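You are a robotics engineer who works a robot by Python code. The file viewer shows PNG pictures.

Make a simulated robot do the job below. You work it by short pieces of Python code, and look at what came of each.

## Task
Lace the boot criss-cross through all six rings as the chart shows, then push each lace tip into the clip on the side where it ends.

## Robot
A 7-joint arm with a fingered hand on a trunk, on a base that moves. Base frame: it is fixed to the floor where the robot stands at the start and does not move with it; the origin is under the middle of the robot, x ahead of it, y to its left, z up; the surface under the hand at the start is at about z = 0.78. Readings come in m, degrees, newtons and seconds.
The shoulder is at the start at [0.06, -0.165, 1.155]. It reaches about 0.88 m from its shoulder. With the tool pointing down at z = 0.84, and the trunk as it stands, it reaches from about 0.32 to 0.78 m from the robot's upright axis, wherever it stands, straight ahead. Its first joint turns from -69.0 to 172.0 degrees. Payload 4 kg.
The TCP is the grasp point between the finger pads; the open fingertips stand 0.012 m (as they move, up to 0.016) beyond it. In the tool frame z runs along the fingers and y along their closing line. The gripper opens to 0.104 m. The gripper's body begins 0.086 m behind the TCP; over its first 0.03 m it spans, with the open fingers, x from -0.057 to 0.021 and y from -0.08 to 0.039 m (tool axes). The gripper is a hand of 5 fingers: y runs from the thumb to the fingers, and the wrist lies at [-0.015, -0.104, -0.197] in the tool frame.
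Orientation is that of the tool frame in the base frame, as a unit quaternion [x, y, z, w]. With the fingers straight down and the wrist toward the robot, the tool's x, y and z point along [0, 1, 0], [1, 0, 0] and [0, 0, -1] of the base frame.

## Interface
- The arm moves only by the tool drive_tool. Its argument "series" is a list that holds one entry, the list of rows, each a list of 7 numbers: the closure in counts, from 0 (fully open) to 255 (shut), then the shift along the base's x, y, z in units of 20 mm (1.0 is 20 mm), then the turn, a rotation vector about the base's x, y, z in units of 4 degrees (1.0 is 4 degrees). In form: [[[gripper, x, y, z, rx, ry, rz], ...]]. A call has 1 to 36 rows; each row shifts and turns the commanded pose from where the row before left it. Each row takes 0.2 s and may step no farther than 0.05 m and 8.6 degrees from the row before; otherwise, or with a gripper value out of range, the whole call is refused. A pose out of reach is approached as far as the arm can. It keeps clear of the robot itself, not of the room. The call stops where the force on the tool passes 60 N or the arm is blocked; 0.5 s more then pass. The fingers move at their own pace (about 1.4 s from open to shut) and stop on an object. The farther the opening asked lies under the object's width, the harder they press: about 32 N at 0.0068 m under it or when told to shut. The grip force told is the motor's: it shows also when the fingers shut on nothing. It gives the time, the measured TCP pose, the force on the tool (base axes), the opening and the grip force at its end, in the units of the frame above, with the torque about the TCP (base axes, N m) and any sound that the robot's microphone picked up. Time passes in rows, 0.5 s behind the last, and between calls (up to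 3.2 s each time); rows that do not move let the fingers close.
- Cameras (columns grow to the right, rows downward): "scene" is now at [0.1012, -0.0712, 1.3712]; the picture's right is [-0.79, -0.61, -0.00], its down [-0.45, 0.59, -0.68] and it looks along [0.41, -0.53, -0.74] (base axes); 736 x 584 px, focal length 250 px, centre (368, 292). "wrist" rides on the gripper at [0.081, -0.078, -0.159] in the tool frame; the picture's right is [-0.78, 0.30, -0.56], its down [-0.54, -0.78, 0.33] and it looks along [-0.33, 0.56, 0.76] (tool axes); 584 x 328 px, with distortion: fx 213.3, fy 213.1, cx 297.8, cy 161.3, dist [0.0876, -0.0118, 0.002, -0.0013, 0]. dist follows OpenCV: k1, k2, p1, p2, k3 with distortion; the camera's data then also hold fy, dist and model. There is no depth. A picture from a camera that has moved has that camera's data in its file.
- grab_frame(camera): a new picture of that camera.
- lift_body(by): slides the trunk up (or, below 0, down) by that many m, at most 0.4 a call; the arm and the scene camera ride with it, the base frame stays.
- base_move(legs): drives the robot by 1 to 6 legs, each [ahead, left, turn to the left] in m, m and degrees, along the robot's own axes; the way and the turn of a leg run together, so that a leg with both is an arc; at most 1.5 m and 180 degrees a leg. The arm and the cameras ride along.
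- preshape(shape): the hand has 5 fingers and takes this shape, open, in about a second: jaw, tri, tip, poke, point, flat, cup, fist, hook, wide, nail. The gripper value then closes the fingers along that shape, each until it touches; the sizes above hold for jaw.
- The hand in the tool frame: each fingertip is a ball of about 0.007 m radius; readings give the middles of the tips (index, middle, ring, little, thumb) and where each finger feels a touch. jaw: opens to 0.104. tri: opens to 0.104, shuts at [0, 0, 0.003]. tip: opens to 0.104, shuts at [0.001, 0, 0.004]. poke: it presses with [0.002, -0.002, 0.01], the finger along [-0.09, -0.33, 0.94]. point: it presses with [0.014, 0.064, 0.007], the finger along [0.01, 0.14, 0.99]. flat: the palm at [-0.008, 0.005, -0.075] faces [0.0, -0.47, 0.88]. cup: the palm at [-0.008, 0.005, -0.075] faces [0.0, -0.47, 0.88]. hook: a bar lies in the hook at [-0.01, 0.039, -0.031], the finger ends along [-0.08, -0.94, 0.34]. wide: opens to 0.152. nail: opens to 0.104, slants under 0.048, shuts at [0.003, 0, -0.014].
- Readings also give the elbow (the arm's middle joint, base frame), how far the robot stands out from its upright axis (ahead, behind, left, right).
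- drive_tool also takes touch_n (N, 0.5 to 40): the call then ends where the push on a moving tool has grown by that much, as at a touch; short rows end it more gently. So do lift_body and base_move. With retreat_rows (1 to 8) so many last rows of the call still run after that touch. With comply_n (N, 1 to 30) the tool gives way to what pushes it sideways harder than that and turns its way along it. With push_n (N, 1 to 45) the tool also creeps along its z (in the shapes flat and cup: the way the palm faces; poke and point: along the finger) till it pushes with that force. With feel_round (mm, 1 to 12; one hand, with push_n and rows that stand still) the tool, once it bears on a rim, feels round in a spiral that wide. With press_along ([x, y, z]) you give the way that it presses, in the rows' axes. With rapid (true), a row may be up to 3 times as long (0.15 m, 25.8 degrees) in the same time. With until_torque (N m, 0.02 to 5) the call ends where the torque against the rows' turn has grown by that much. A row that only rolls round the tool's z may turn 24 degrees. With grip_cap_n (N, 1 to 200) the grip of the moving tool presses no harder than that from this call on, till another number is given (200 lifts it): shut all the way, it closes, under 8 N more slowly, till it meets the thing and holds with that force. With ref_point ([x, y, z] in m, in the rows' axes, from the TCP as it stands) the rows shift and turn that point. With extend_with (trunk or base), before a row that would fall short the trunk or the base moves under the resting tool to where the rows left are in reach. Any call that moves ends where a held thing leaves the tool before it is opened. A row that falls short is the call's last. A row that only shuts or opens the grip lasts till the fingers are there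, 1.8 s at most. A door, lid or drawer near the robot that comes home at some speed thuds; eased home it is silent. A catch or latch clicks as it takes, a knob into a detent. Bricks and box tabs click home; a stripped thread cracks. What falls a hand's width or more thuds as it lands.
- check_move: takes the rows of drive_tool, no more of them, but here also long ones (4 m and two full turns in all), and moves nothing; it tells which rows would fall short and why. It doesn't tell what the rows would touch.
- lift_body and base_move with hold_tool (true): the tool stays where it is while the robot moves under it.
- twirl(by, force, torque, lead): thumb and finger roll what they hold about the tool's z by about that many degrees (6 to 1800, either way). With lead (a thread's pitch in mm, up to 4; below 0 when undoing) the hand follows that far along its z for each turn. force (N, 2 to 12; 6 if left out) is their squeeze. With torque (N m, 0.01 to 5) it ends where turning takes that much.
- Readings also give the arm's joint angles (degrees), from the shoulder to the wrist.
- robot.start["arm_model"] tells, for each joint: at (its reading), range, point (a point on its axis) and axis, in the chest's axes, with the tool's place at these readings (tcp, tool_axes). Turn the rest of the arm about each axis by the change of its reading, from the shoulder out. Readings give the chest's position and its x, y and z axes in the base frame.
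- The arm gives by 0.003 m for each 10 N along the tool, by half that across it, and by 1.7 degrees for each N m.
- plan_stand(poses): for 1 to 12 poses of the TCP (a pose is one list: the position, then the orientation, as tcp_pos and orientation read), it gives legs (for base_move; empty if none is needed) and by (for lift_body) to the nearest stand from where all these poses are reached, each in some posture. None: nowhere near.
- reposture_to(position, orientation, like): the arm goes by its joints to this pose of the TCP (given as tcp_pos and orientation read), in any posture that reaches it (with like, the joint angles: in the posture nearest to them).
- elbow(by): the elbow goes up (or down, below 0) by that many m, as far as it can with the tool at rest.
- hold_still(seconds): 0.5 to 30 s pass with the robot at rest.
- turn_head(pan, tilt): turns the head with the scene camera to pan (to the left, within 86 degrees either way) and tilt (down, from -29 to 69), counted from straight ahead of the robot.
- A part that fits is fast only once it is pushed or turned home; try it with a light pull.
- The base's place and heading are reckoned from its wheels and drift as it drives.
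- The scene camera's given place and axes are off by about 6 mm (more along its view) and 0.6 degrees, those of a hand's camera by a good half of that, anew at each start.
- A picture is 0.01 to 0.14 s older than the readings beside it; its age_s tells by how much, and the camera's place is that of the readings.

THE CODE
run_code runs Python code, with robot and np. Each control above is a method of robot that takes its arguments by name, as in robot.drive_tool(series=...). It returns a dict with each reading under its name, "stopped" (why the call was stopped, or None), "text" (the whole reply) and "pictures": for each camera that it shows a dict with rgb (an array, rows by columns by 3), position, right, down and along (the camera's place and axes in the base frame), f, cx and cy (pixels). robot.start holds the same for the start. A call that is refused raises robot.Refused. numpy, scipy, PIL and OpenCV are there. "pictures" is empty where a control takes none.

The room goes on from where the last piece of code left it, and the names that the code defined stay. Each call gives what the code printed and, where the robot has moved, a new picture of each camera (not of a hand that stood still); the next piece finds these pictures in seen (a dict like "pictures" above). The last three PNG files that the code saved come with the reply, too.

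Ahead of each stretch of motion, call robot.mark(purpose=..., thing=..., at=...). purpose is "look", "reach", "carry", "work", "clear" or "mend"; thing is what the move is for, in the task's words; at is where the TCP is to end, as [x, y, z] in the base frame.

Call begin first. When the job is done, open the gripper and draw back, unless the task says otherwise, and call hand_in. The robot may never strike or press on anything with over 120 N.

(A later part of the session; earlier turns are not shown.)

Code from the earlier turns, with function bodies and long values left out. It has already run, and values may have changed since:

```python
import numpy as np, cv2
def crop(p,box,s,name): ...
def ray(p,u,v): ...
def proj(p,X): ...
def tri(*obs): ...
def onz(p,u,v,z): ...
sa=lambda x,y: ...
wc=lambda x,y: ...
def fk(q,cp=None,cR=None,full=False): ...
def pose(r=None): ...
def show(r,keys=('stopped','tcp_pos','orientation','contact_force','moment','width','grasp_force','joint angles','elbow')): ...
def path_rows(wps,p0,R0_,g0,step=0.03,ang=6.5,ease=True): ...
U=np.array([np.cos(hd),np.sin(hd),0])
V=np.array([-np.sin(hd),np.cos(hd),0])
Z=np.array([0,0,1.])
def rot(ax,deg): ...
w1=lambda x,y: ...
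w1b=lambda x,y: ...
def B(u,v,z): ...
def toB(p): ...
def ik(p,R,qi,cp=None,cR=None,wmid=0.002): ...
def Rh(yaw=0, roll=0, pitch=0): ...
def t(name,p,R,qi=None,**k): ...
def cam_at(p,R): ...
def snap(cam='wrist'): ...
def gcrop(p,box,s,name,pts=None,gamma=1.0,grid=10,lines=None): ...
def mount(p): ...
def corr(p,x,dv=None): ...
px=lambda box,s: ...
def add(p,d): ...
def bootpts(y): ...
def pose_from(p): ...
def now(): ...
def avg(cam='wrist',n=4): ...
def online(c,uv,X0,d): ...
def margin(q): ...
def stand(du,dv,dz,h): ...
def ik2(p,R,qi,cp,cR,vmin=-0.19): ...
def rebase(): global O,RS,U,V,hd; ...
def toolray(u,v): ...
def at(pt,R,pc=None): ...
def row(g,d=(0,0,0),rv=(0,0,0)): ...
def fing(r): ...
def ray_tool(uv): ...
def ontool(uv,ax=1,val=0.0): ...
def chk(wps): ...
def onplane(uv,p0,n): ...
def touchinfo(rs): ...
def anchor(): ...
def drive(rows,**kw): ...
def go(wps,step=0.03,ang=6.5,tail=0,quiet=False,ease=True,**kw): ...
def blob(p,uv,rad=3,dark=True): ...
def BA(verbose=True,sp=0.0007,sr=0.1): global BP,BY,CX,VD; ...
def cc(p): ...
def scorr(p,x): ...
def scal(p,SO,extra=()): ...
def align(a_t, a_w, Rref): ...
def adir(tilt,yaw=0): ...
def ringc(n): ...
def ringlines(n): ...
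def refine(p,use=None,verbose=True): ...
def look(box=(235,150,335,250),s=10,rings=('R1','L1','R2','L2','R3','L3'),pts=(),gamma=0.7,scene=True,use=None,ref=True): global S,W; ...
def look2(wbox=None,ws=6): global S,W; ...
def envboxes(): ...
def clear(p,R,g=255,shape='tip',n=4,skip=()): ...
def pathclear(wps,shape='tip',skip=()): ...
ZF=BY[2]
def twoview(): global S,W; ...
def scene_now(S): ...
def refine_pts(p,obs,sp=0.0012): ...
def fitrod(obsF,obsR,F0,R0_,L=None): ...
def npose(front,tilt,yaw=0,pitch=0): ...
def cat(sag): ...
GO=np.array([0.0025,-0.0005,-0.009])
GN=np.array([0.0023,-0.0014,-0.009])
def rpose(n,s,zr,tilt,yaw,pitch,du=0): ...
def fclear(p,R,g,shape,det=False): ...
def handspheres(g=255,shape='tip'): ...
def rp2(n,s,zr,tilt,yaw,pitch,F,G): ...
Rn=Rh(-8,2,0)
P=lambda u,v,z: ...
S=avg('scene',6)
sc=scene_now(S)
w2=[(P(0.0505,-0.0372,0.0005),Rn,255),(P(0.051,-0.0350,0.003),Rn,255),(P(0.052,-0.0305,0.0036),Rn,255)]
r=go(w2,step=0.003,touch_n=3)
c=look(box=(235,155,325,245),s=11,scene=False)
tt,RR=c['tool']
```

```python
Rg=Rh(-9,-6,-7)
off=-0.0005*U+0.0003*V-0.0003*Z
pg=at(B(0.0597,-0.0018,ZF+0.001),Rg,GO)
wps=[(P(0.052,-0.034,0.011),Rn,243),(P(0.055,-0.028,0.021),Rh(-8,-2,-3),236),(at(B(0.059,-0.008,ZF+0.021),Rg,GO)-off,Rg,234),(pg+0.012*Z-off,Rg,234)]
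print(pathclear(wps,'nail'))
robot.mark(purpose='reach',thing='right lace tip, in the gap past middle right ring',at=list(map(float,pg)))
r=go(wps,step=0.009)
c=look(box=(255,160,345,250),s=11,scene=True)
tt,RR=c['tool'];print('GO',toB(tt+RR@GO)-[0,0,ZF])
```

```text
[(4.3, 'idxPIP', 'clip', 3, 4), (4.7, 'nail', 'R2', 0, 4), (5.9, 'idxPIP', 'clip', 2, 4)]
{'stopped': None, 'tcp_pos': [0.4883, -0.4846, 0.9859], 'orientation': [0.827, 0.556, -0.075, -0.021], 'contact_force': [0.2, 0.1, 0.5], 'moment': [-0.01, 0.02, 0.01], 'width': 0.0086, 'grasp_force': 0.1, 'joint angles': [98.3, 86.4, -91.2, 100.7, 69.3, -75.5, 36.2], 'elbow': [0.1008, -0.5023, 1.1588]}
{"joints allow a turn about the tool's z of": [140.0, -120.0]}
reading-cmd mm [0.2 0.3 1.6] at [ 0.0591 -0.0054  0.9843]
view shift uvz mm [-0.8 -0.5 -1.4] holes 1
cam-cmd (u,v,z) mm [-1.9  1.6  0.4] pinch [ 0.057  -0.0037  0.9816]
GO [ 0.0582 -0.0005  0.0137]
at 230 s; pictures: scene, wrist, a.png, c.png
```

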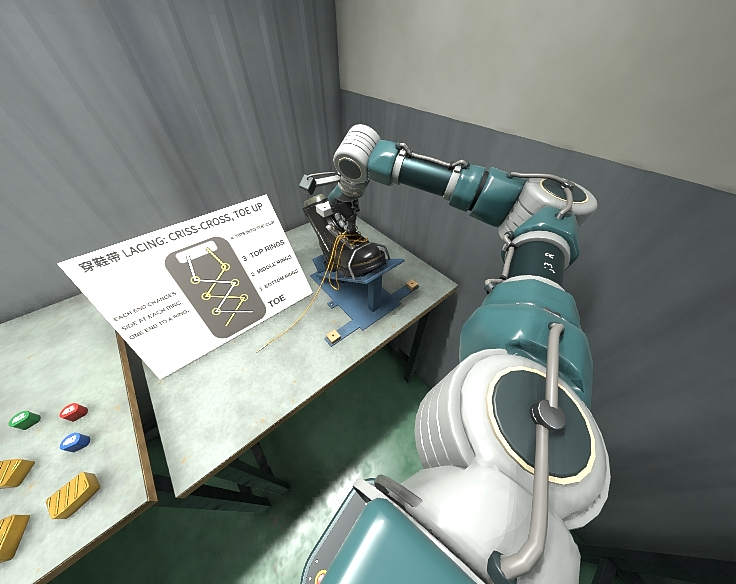

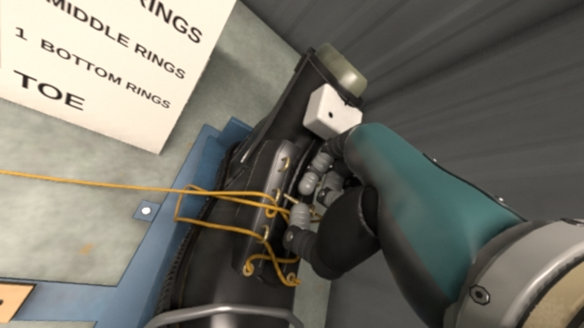

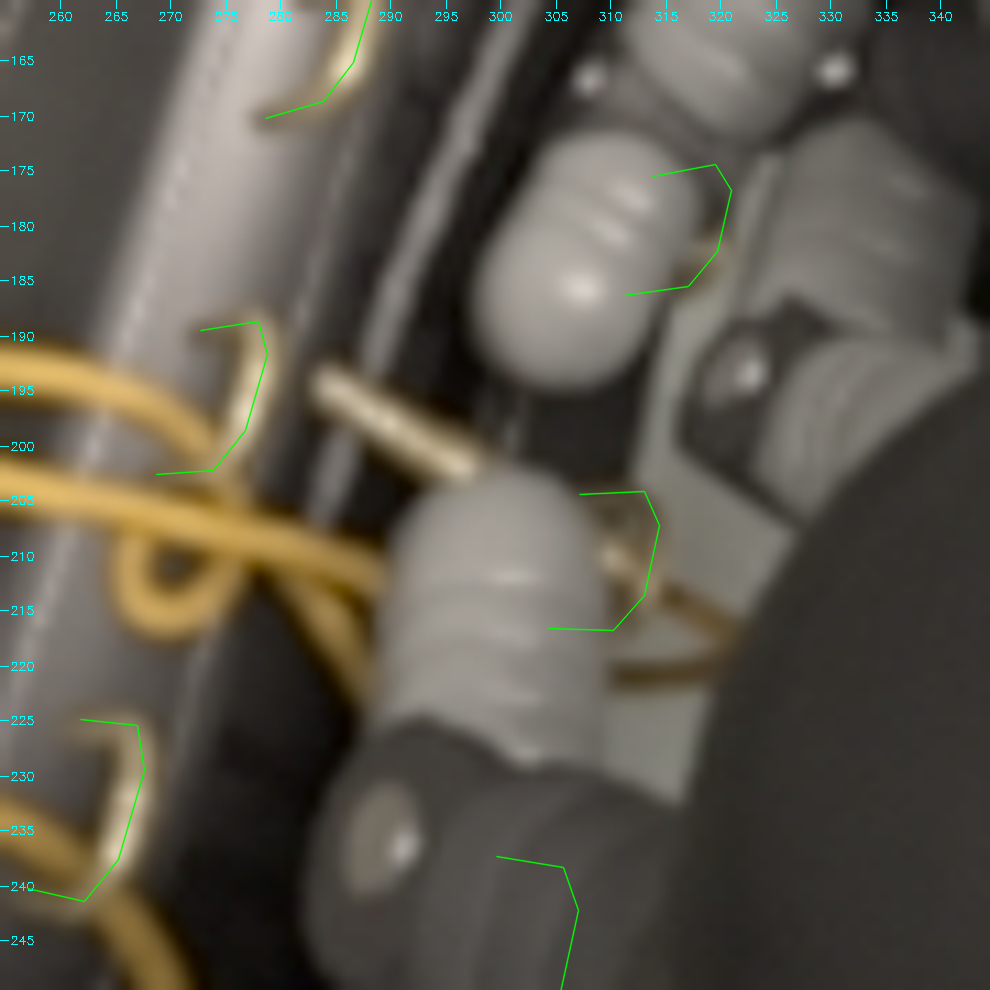

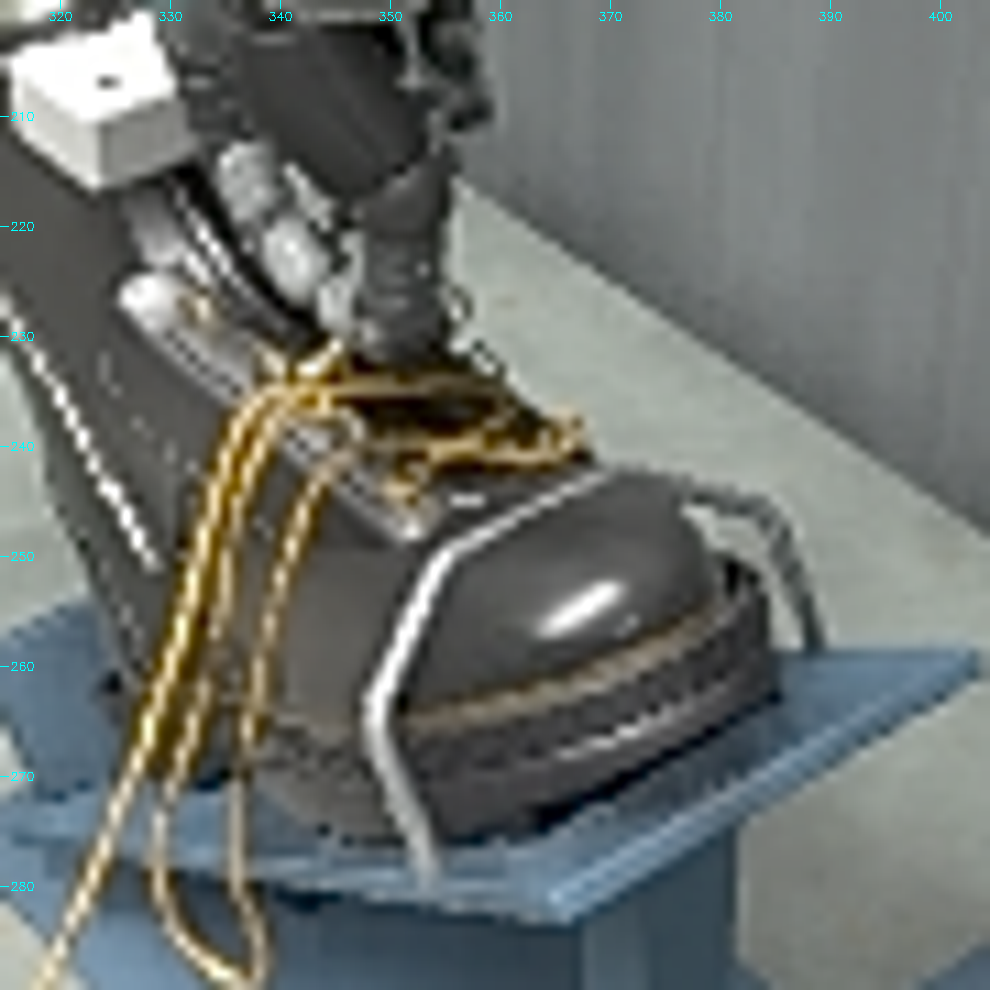

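```python
for z in (-0.003,-0.001,0.001,0.003): print(z,toB(onz(c,283.0,193.6,ZF+z)),toB(onz(c,296,201.6,ZF+z)))
print(toB(onz(c,288,211.5,ZF+0.004)))
```

```text
-0.003 [0.0625 0.0071 0.9767] [ 0.0604 -0.0087  0.9767]
-0.001 [0.0619 0.0083 0.9787] [ 0.0599 -0.0074  0.9787]
0.001 [0.0614 0.0094 0.9807] [ 0.0593 -0.006   0.9807]
0.003 [0.0608 0.0106 0.9827] [ 0.0588 -0.0047  0.9827]
[0.0479 0.0015 0.9837]
at 230 s; pictures: none, as the robot has not moved
```

```python
Rg=Rh(-5,-11,-4)
off=-0.0016*U+0.0013*V+0.0002*Z
pg=at(B(0.0602,-0.0012,ZF-0.0002),Rg,GO)
print(fclear(pg,Rg,234,'nail',True),clear(pg,Rg,234,'nail'))
r=go([(pg+0.006*Z-off,Rg,234),(pg-off,Rg,234)],step=0.004,touch_n=2.5)
print(r.get('touch'))
c=look(box=(265,170,335,240),s=14,scene=False)
tt,RR=c['tool'];print('GO',toB(tt+RR@GO)-[0,0,ZF])
```

```text
[(-4.9, 'thumb', 'strands'), (-3.0, 'thumb', 'strands0'), (-2.6, 'th2', 'strands'), (-1.0, 'nail', 'strands0')] [(np.float64(-0.2), 'nail', 'flapR'), (np.float64(0.8), 'nail', 'flapR'), (np.float64(1.6), 'thumb', 'flapL'), (np.float64(1.7), 'idx', 'flapR')]
{'stopped': None, 'tcp_pos': [0.4908, -0.488, 0.9731], 'orientation': [0.806, 0.583, -0.095, 0.026], 'contact_force': [-0.5, -0.9, 0.6], 'moment': [0.03, 0.03, 0.02], 'width': 0.0087, 'grasp_force': 0.1, 'joint angles': [96.4, 87.1, -92.2, 103.3, 64.0, -72.1, 34.4], 'elbow': [0.0968, -0.5055, 1.1576]}
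{'touch': [[-0.0026, 0.0149, -0.0072], None, None, None, None], "joints allow a turn about the tool's z of": [160.0, -150.0]}
reading-cmd mm [ 0.8 -1.3  2.2] at [ 0.0613 -0.0066  0.9709]
[[-0.0026, 0.0149, -0.0072], None, None, None, None]
view shift uvz mm [0.3 0.5 0.4] holes 1
cam-cmd (u,v,z) mm [0.3 0.4 1.4] pinch [ 0.0616 -0.0064  0.9692]
GO [ 0.0621 -0.0022  0.001 ]
at 231 s; pictures: scene, wrist, a.png
```

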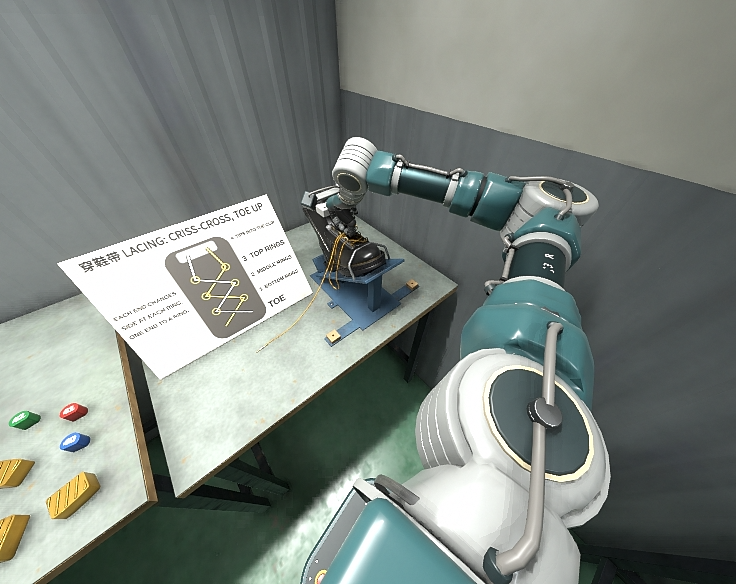

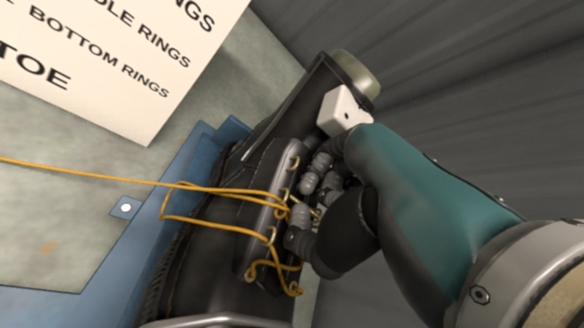

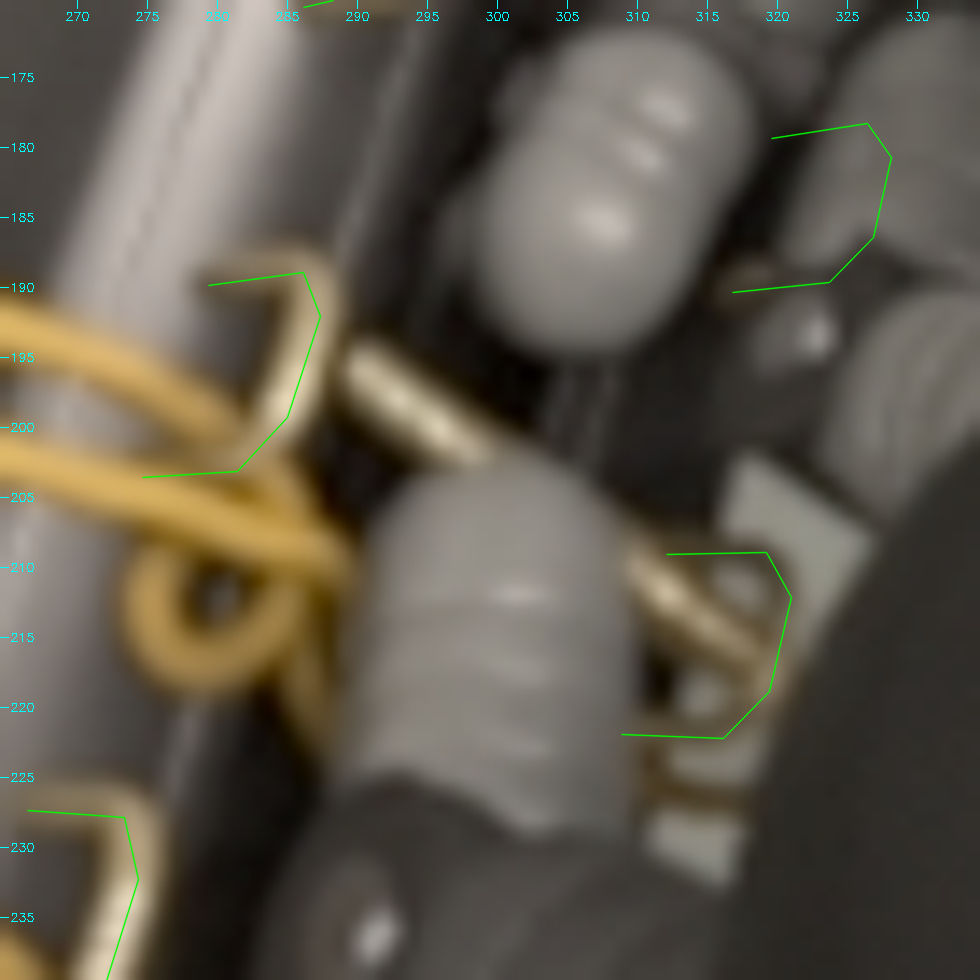

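```python
d=(0.0016*V-0.0012*U-0.0002*Z)/0.02
r=drive([[234]+list(d)+[0,0,0],[234,0,0,0,0,0,0]])
print(r.get('touch'),r['contact_force'])
r=drive([[255,0,0,0,0,0,0],[255,0,0,0,0,0,0]],grip_cap_n=5)
ft=np.array(r['fingertips']);gap=np.linalg.norm(ft[0]-ft[4]);print(r.get('touch'),ft[0],ft[4],gap,r['contact_force'])
c=look(box=(265,170,335,240),s=14,scene=False)
tt,RR=c['tool'];print('GO',toB(tt+RR@GO)-[0,0,ZF])
```

```text
None [0.3, -2.1, 0.3]
[[-0.0004, -0.001, -0.0072], None, None, None, [-0.0013, -0.004, -0.0079]] [ 0.0036  0.0046 -0.0132] [ 0.0011 -0.0096 -0.0155] 0.014600684915441465 [-1.4, -1.3, -0.4]
view shift uvz mm [-0.2 -0.  -1.4] holes 1
cam-cmd (u,v,z) mm [-0.7  0.7  0.9] pinch [ 0.0593 -0.0045  0.9685]
GO [ 0.0598 -0.0002  0.0004]
at 233 s; pictures: scene, wrist, a.png
```

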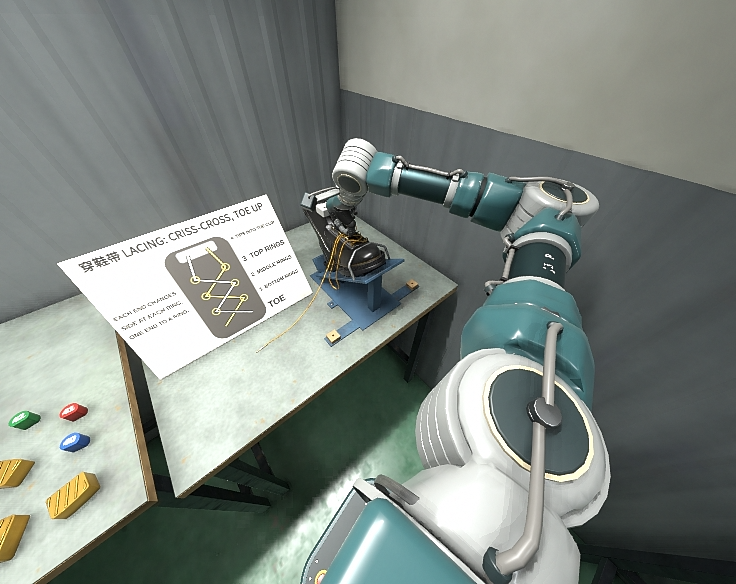

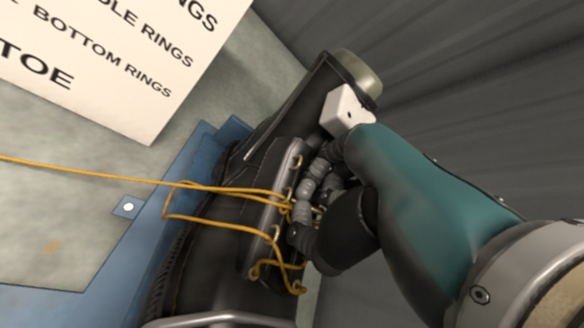

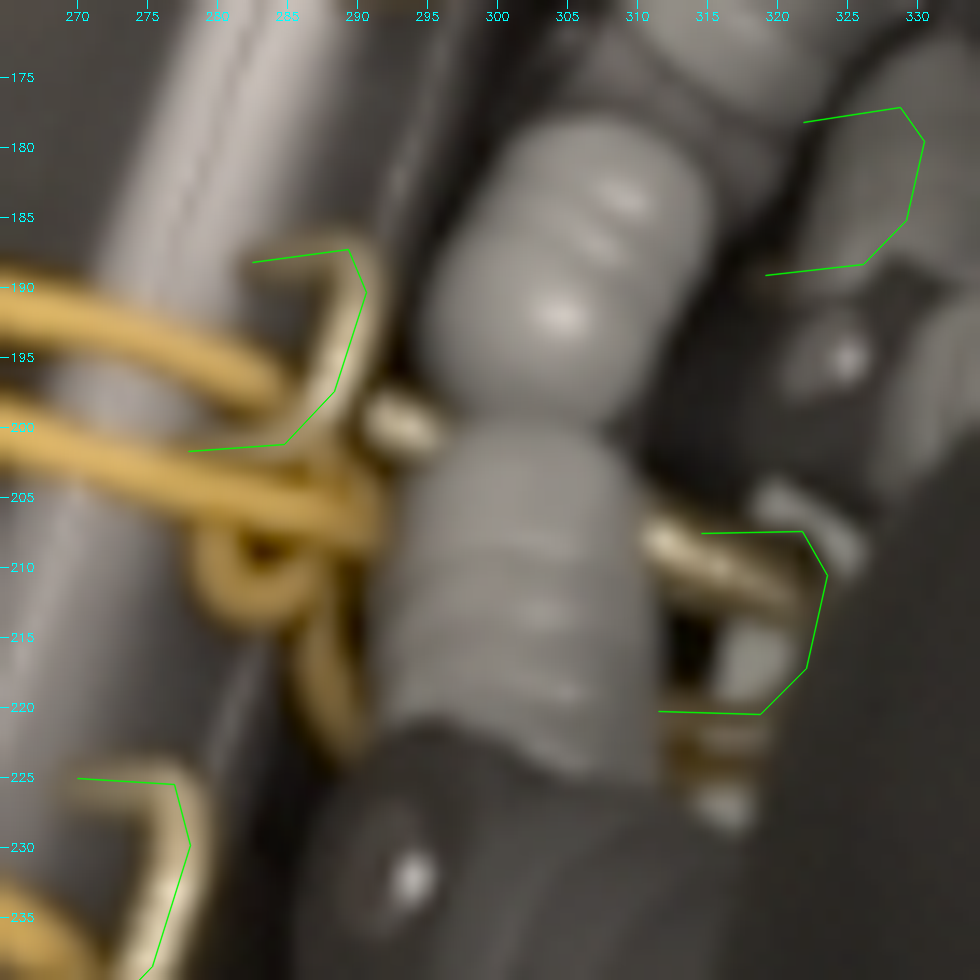

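```python
GN=np.array([0.0023,-0.0024,-0.008]);off=-0.0007*U+0.0007*V+0.0009*Z
print(toB(tt+RR@GN)-[0,0,ZF])
wps=[]
for u,v,z,yw,ro,pi in ((0.0585,0.0002,0.0035,-5,-5,-3),(0.059,0.004,0.0085,-6,7,0),(0.060,0.008,0.0155,-7,18,4),(0.063,0.020,0.030,-8,24,12),(0.071,0.055,0.045,-10,20,18),(0.082,0.105,0.035,-8,8,12),(0.078,0.15,0.005,-2,0,8)):
    R=Rh(yw,ro,pi);p=at(B(u,v,ZF+z),R,GN);wps.append((p-off,R,255));print(toB(p+R@(GN-[0.025,0,0]))-[0,0,ZF],clear(p,R,255,'nail',3))
print(chk(wps))
```

```text
[ 0.0578 -0.0004 -0.0005]
[ 0.0563 -0.0246  0.0057] [(np.float64(3.1), 'nail', 'flapL'), (np.float64(3.2), 'nail', 'flapR'), (np.float64(3.2), 'nail', 'flapL')]
[ 0.0564 -0.0207  0.0055] [(np.float64(7.3), 'thumb', 'L2'), (np.float64(7.9), 'nail', 'flapL'), (np.float64(7.9), 'nail', 'flapL')]
[ 0.0571 -0.0156  0.0078] [(np.float64(5.0), 'nail', 'L2'), (np.float64(6.4), 'nail', 'L2'), (np.float64(7.0), 'nail', 'L2')]
[ 0.0598 -0.0026  0.0198] [(np.float64(12.4), 'nail', 'L2'), (np.float64(14.3), 'nail', 'L2'), (np.float64(15.1), 'thumb', 'L2')]
[0.0669 0.0319 0.0364] [(np.float64(29.5), 'midPIP', 'clip'), (np.float64(30.4), 'idx3', 'clip'), (np.float64(31.5), 'idxPIP', 'clip')]
[0.0786 0.0805 0.0315] [(np.float64(37.9), 'lPIP', 'clip'), (np.float64(40.7), 'rPIP', 'clip'), (np.float64(47.3), 'rPIP', 'shaft')]
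[0.0771 0.125  0.005 ] [(np.float64(71.1), 'lPIP', 'shaft'), (np.float64(72.2), 'lPIP', 'clip'), (np.float64(73.7), 'idxPIP', 'card')]
every row is in reach
at 233 s; pictures: scene, wrist
```

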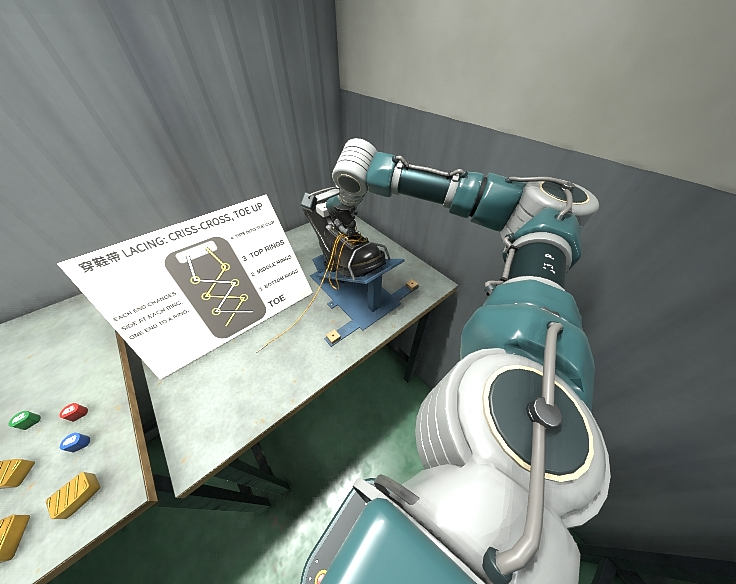

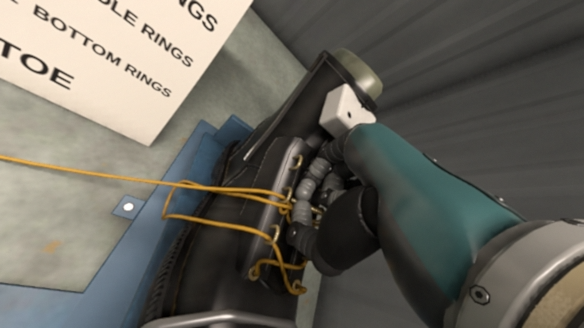

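```python
robot.mark(purpose='work',thing='right lace end, pull through middle right ring',at=list(map(float,wps[-1][0])))
r=go(wps[:4],step=0.006,ang=4.5)
print(r.get('touch'),r['fingertips'][0],r['fingertips'][4])
c=look(box=(255,160,375,280),s=8)
```

```text
{'stopped': None, 'tcp_pos': [0.5011, -0.4622, 1.0029], 'orientation': [0.811, 0.536, 0.23, -0.035], 'contact_force': [0.6, -0.2, -0.2], 'moment': [0.0, 0.02, 0.05], 'width': 0.0, 'grasp_force': 5.1, 'joint angles': [95.1, 100.7, -93.2, 107.2, 79.9, -39.3, 42.6], 'elbow': [0.0155, -0.5043, 1.1449]}
{'touch': [[-0.0004, -0.0009, -0.0074], None, None, None, [-0.0001, -0.0043, -0.0081]], "joints allow a turn about the tool's z of": [150.0, -180.0]}
reading-cmd mm [-1.   0.3  1.7] at [0.0678 0.0196 1.0012]
[[-0.0004, -0.0009, -0.0074], None, None, None, [-0.0001, -0.0043, -0.0081]] [0.0036, 0.0046, -0.0132] [0.0011, -0.0096, -0.0155]
view shift uvz mm [-0.3  0.1 -0.4] holes 0
cam-cmd (u,v,z) mm [0.1 0.4 2.9] pinch [0.0689 0.0214 1.0015]
at 236 s; pictures: scene, wrist, a.png, c.png
```

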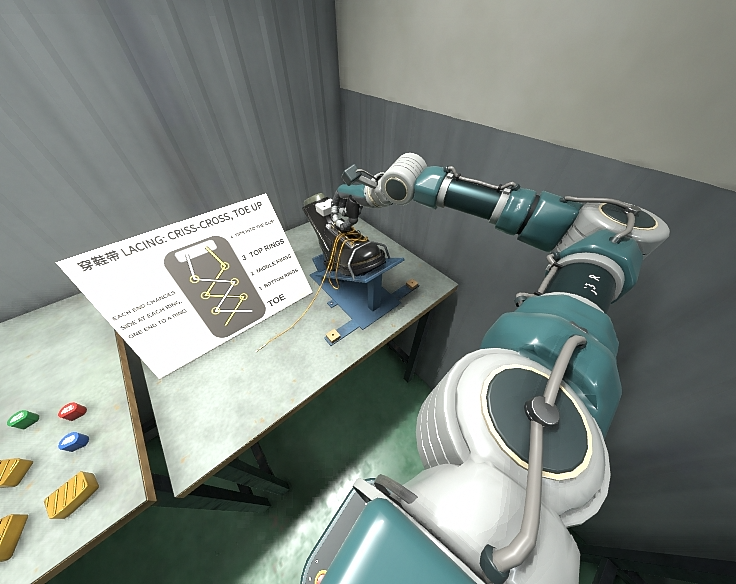

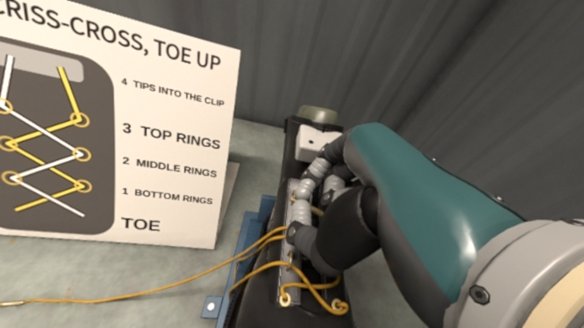

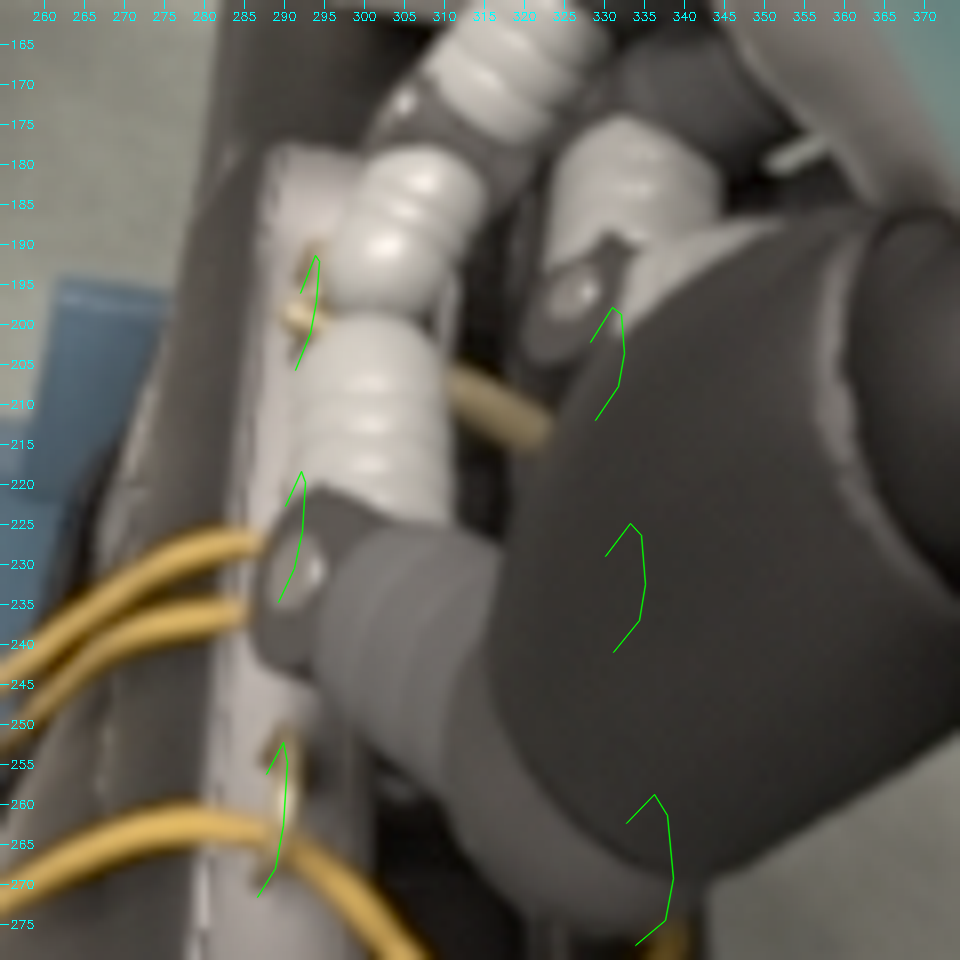

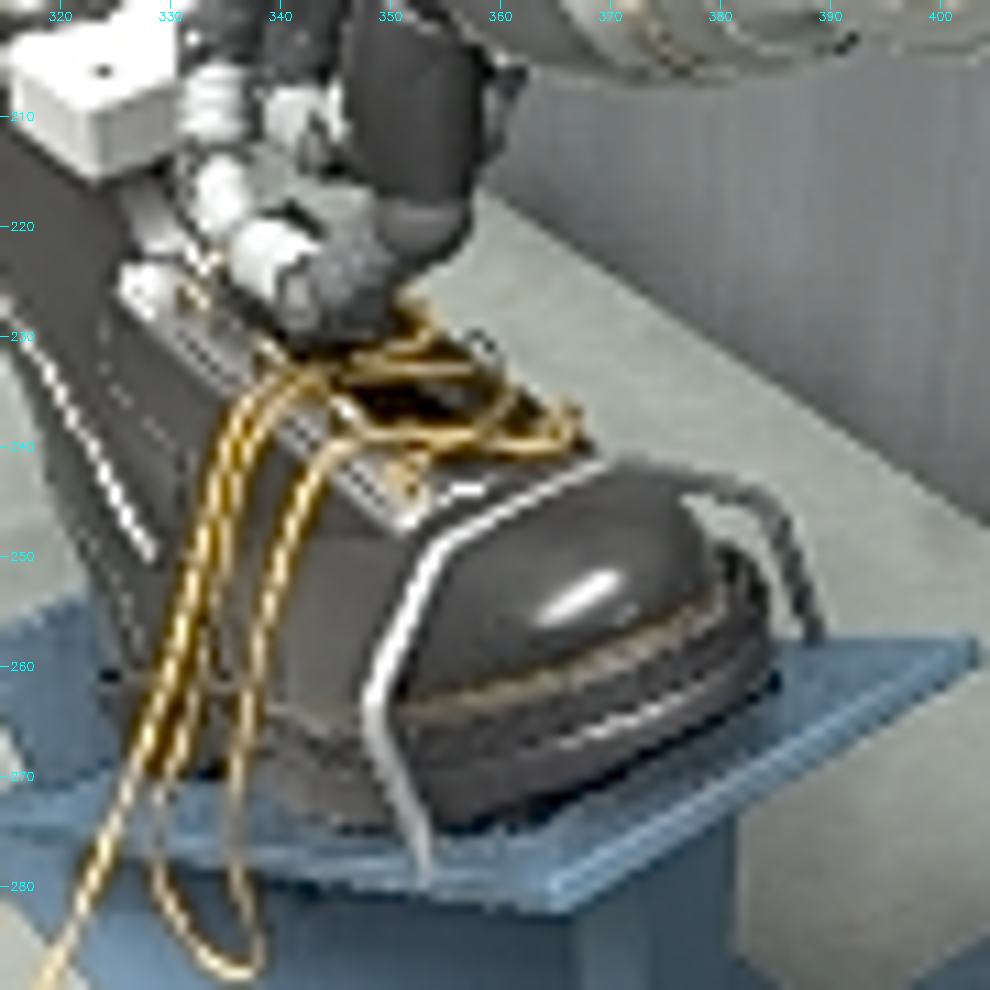

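```python
Rb=Rh(0,0,6)
w3=wps[4:]+[(at(B(0.072,0.275,0.99),Rb,GN),Rb,255)]
print(pathclear(w3,'nail'))
robot.mark(purpose='work',thing='right lace end, pull through middle right ring',at=list(map(float,w3[-1][0])))
r=go(w3,step=0.018,ang=5)
print(r.get('touch'),r['fingertips'][0],r['fingertips'][4])
S=avg('scene',6);W=avg()
gcrop(S,(315,200,405,290),11,'c.png',gamma=0.7)
gcrop(W,(255,170,335,240),12,'a.png',gamma=0.7,grid=5)
```

```text
[(20.0, 'nail', 'L2', 0, 18), (24.6, 'idx3', 'clip', 1, 18), (26.6, 'rPIP', 'clip', 3, 18)]
{'stopped': None, 'tcp_pos': [0.5634, -0.2184, 0.9835], 'orientation': [0.781, 0.622, 0.037, 0.04], 'contact_force': [-0.1, 0.4, 0.3], 'moment': [0.0, 0.0, 0.01], 'width': 0.0, 'grasp_force': 5.1, 'joint angles': [99.1, 61.7, -97.8, 117.5, 52.3, -73.7, 75.3], 'elbow': [0.2354, -0.4543, 1.1772]}
{'touch': [[0.0002, -0.0016, -0.0083], None, None, None, [0.0008, -0.004, -0.009]], "joints allow a turn about the tool's z of": [110.0, -220.0]}
reading-cmd mm [-1.3 -1.3  1.2] at [0.0752 0.2727 0.9823]
[[0.0002, -0.0016, -0.0083], None, None, None, [0.0008, -0.004, -0.009]] [0.0036, 0.0046, -0.0132] [0.0011, -0.0096, -0.0155]
at 241 s; pictures: scene, wrist, c.png, a.png
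```

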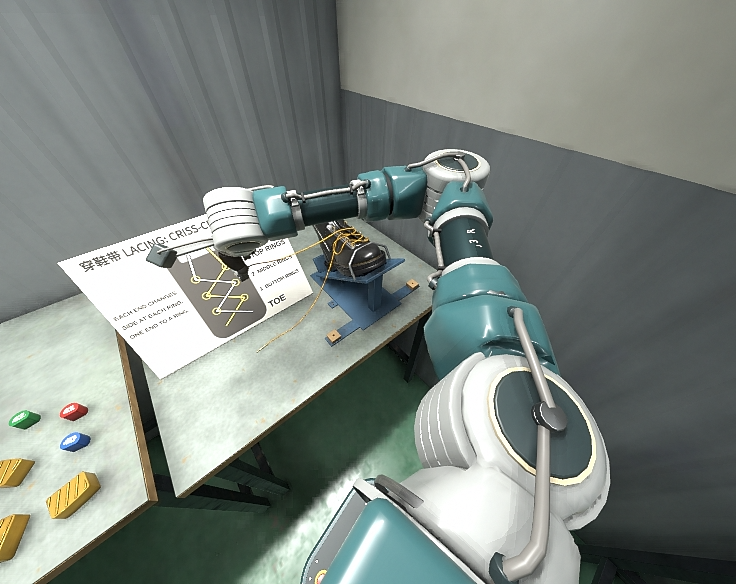

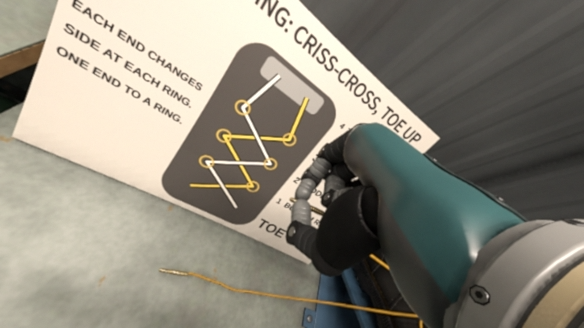

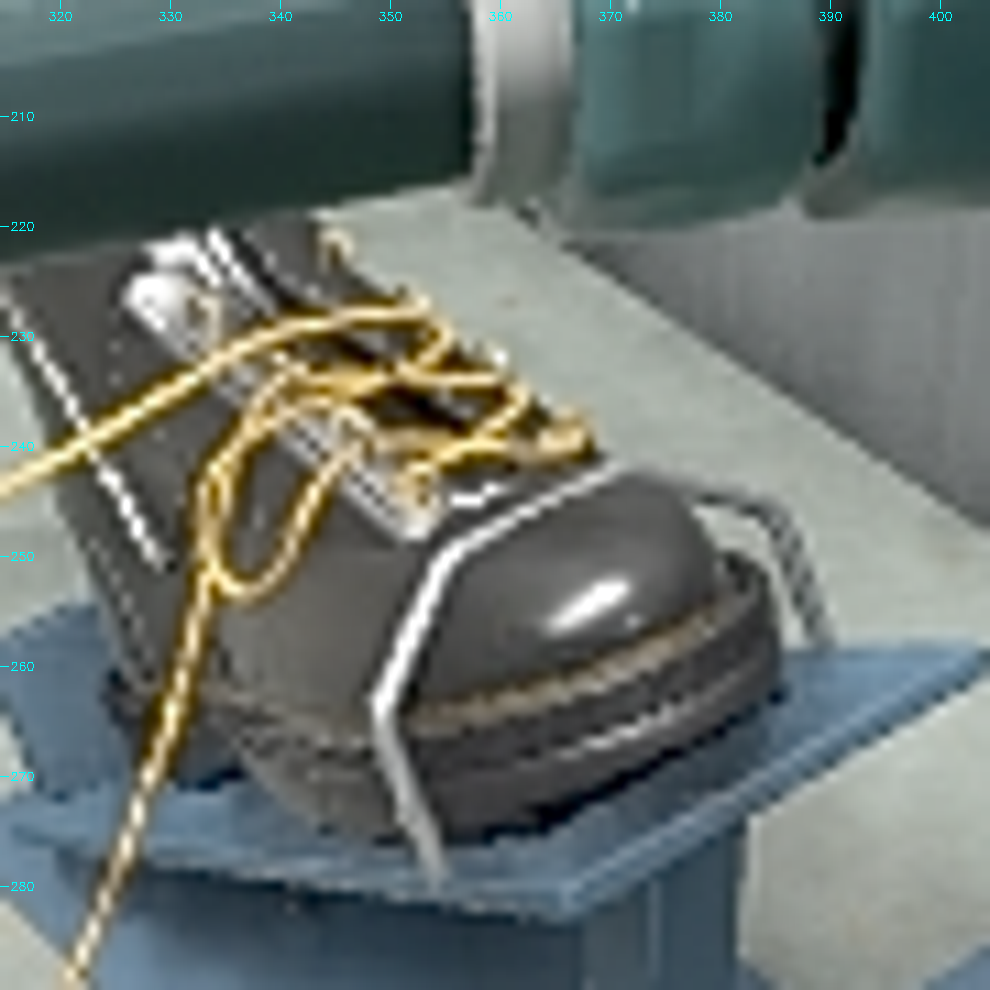

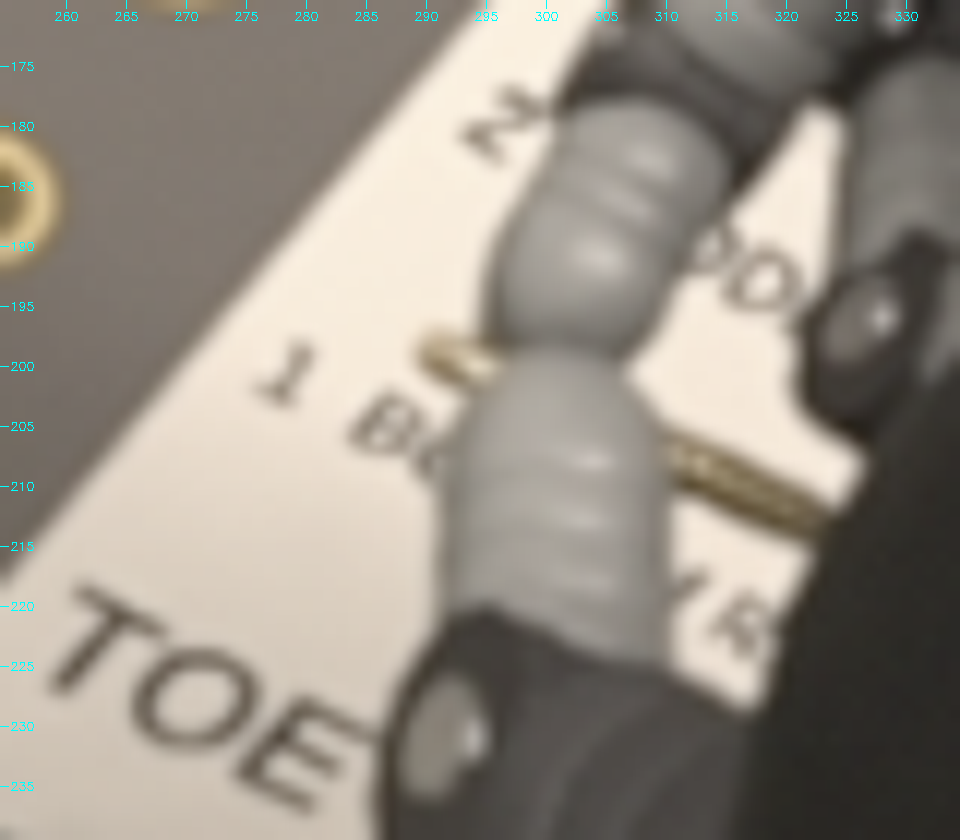

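```python
Rb=Rh(2,2,6)
w3=[(at(B(0.068,0.357,0.998),Rb,GN),Rb,255)]
robot.mark(purpose='work',thing='right lace end, pull through middle right ring',at=list(map(float,w3[-1][0])))
r=go(w3,step=0.012,ang=5)
print(r.get('touch'),r['fingertips'][0],r['fingertips'][4])
S=avg('scene',6);W=avg()
gcrop(S,(315,200,405,290),11,'c.png',gamma=0.7)
gcrop(W,(255,170,335,240),12,'a.png',gamma=0.7,grid=5)
```

```text
{'stopped': None, 'tcp_pos': [0.5791, -0.1369, 0.9915], 'orientation': [0.77, 0.636, 0.051, 0.027], 'contact_force': [0.2, 0.2, -0.1], 'moment': [0.01, 0.02, 0.02], 'width': 0.0, 'grasp_force': 5.2, 'joint angles': [98.6, 49.9, -96.1, 114.5, 52.9, -76.7, 81.8], 'elbow': [0.2912, -0.4167, 1.1851]}
{'touch': [[0.0004, -0.001, -0.0083], None, None, None, [-0.0005, -0.0037, -0.0092]], "joints allow a turn about the tool's z of": [110.0, -220.0]}
reading-cmd mm [ 0.2 -1.   1.3] at [0.0713 0.3551 0.9902]
[[0.0004, -0.001, -0.0083], None, None, None, [-0.0005, -0.0037, -0.0092]] [0.0036, 0.0046, -0.0132] [0.0011, -0.0096, -0.0155]
at 243 s; pictures: scene, wrist, c.png, a.png
```

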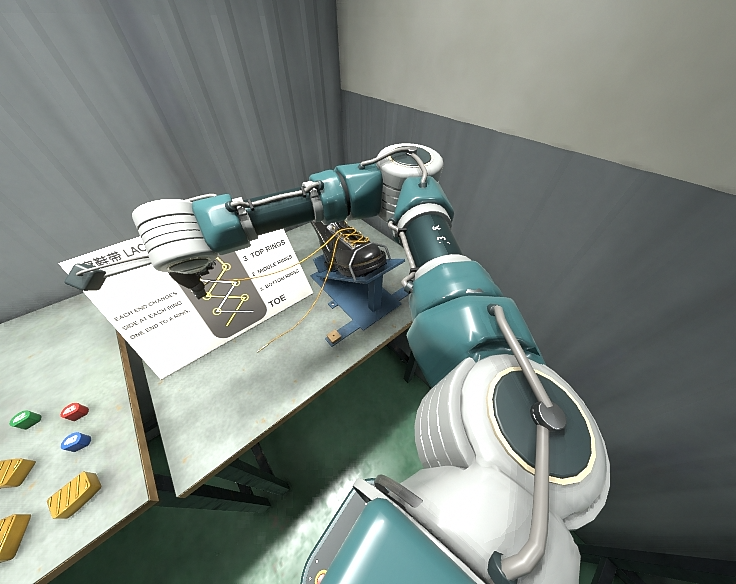

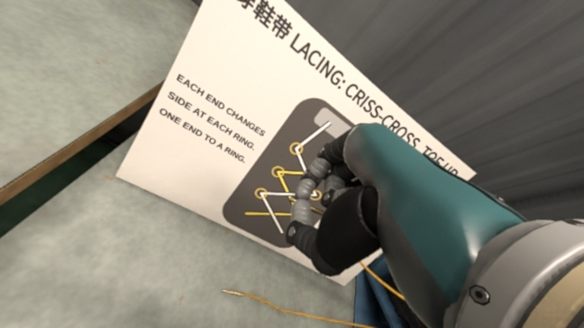

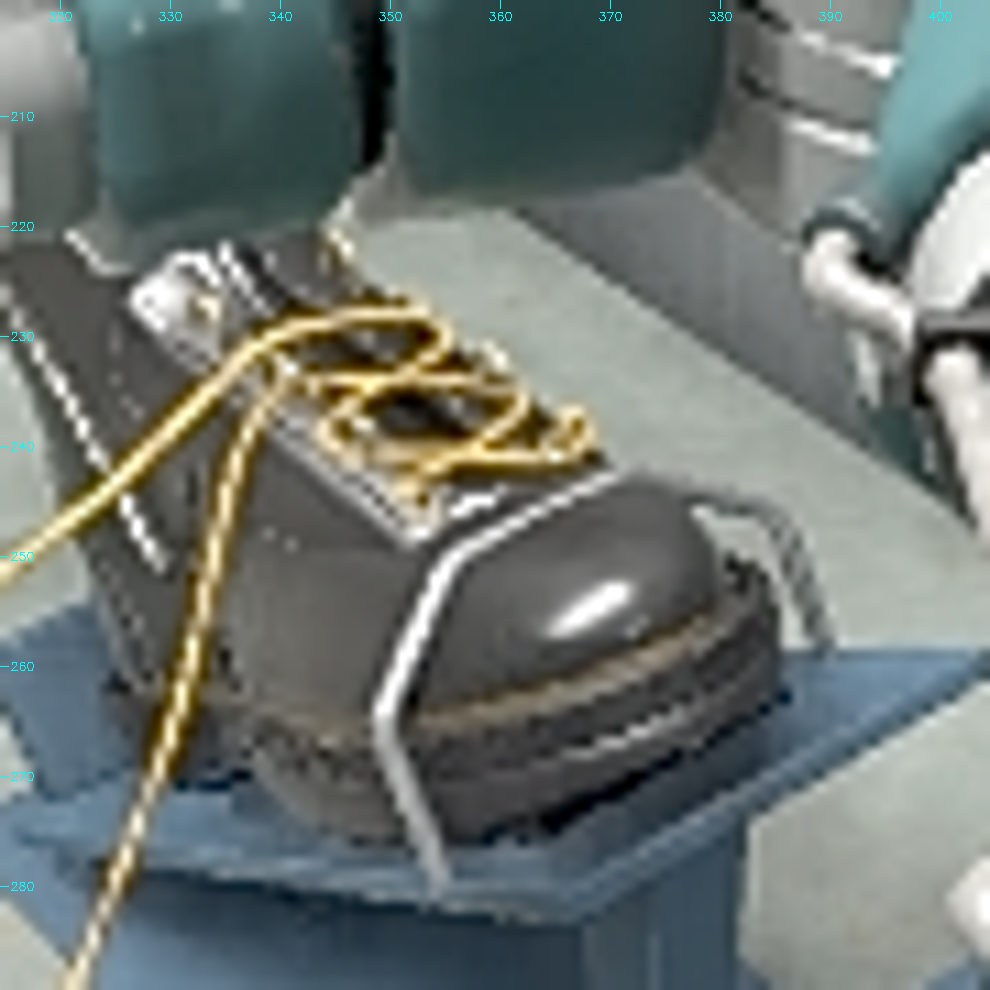

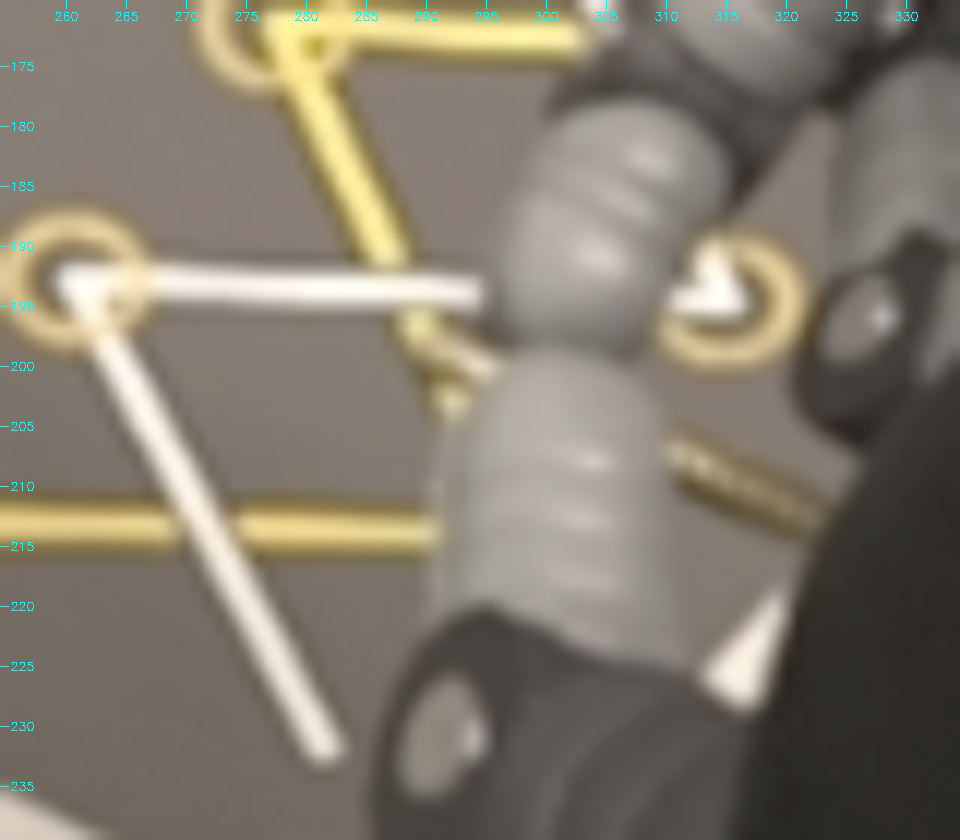

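```python
Rb=Rh(16,0,0)
pe=at(B(-0.03,0.272,0.7835),Rb,GN)
wps=[(at(B(0.02,0.335,0.90),Rh(8,-3,3),GN),Rh(8,-3,3),255),(at(B(-0.027,0.283,0.815),Rb,GN),Rb,255),(pe+0.008*Z,Rb,255)]
print(pathclear(wps,'nail',skip=('table',)),[np.linalg.norm(w[0]+w[1]@GN-B(0.066,0.03,ZF)).round(3) for w in wps])
robot.mark(purpose='carry',thing='right lace tip, set on the table to grip its rear',at=list(map(float,pe)))
r=go(wps,step=0.024)
r=go([(pe-0.005*Z,Rb,255)],step=0.004,touch_n=2)
W=avg();c=cc(W);tt,RR=c['tool'];print(toB(tt+RR@GN))
gcrop(W,(255,170,335,240),12,'a.png',gamma=0.7,grid=5)
```

```text
[(74.4, 'idxPIP', 'card', 16, 17), (77.6, 'idxPIP', 'card', 15, 17), (81.3, 'idxPIP', 'card', 9, 17)] [np.float64(0.319), np.float64(0.316), np.float64(0.321)]
{'stopped': None, 'tcp_pos': [0.4652, -0.1967, 0.7838], 'orientation': [0.687, 0.726, 0.004, 0.0], 'contact_force': [-0.1, 0.5, -0.9], 'moment': [-0.02, -0.02, 0.0], 'width': 0.0, 'grasp_force': 5.0, 'joint angles': [75.7, 65.9, -108.8, 123.0, 25.8, -53.9, 80.6], 'elbow': [0.2086, -0.466, 1.1112]}
{'touch': [[0.0009, -0.0004, -0.0082], None, None, None, [0.0013, -0.0033, -0.009]], "joints allow a turn about the tool's z of": [110.0, -40.0]}
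reading-cmd mm [0.8 0.2 0.3] at [-0.0271  0.2705  0.7835]
{'stopped': "stopped in row 5: the force on the tool changed by as much as was asked; the commanded pose now lies on the row's line, as far along as the tool got", 'tcp_pos': [0.4628, -0.1968, 0.7735], 'orientation': [0.689, 0.725, 0.005, -0.001], 'contact_force': [-0.6, -0.3, -0.2], 'moment': [-0.03, -0.02, -0.02], 'width': 0.0, 'grasp_force': 4.8, 'joint angles': [74.2, 65.5, -108.8, 122.4, 24.0, -53.4, 81.6], 'elbow': [0.2131, -0.468, 1.1074]}
{'touch': [[0.0011, 0.001, -0.0081], None, None, None, [0.0008, -0.003, -0.009]], "joints allow a turn about the tool's z of": [110.0, -40.0], 'stopped in row 5': "the force on the tool changed by as much as was asked; the commanded pose now lies on the row's line, as far along as the tool got"}
reading-cmd mm [-0.2 -0.4 -0.4] at [-0.0286  0.2707  0.7739]
[-0.0314  0.2726  0.7822]
at 248 s; pictures: scene, wrist, a.png
```

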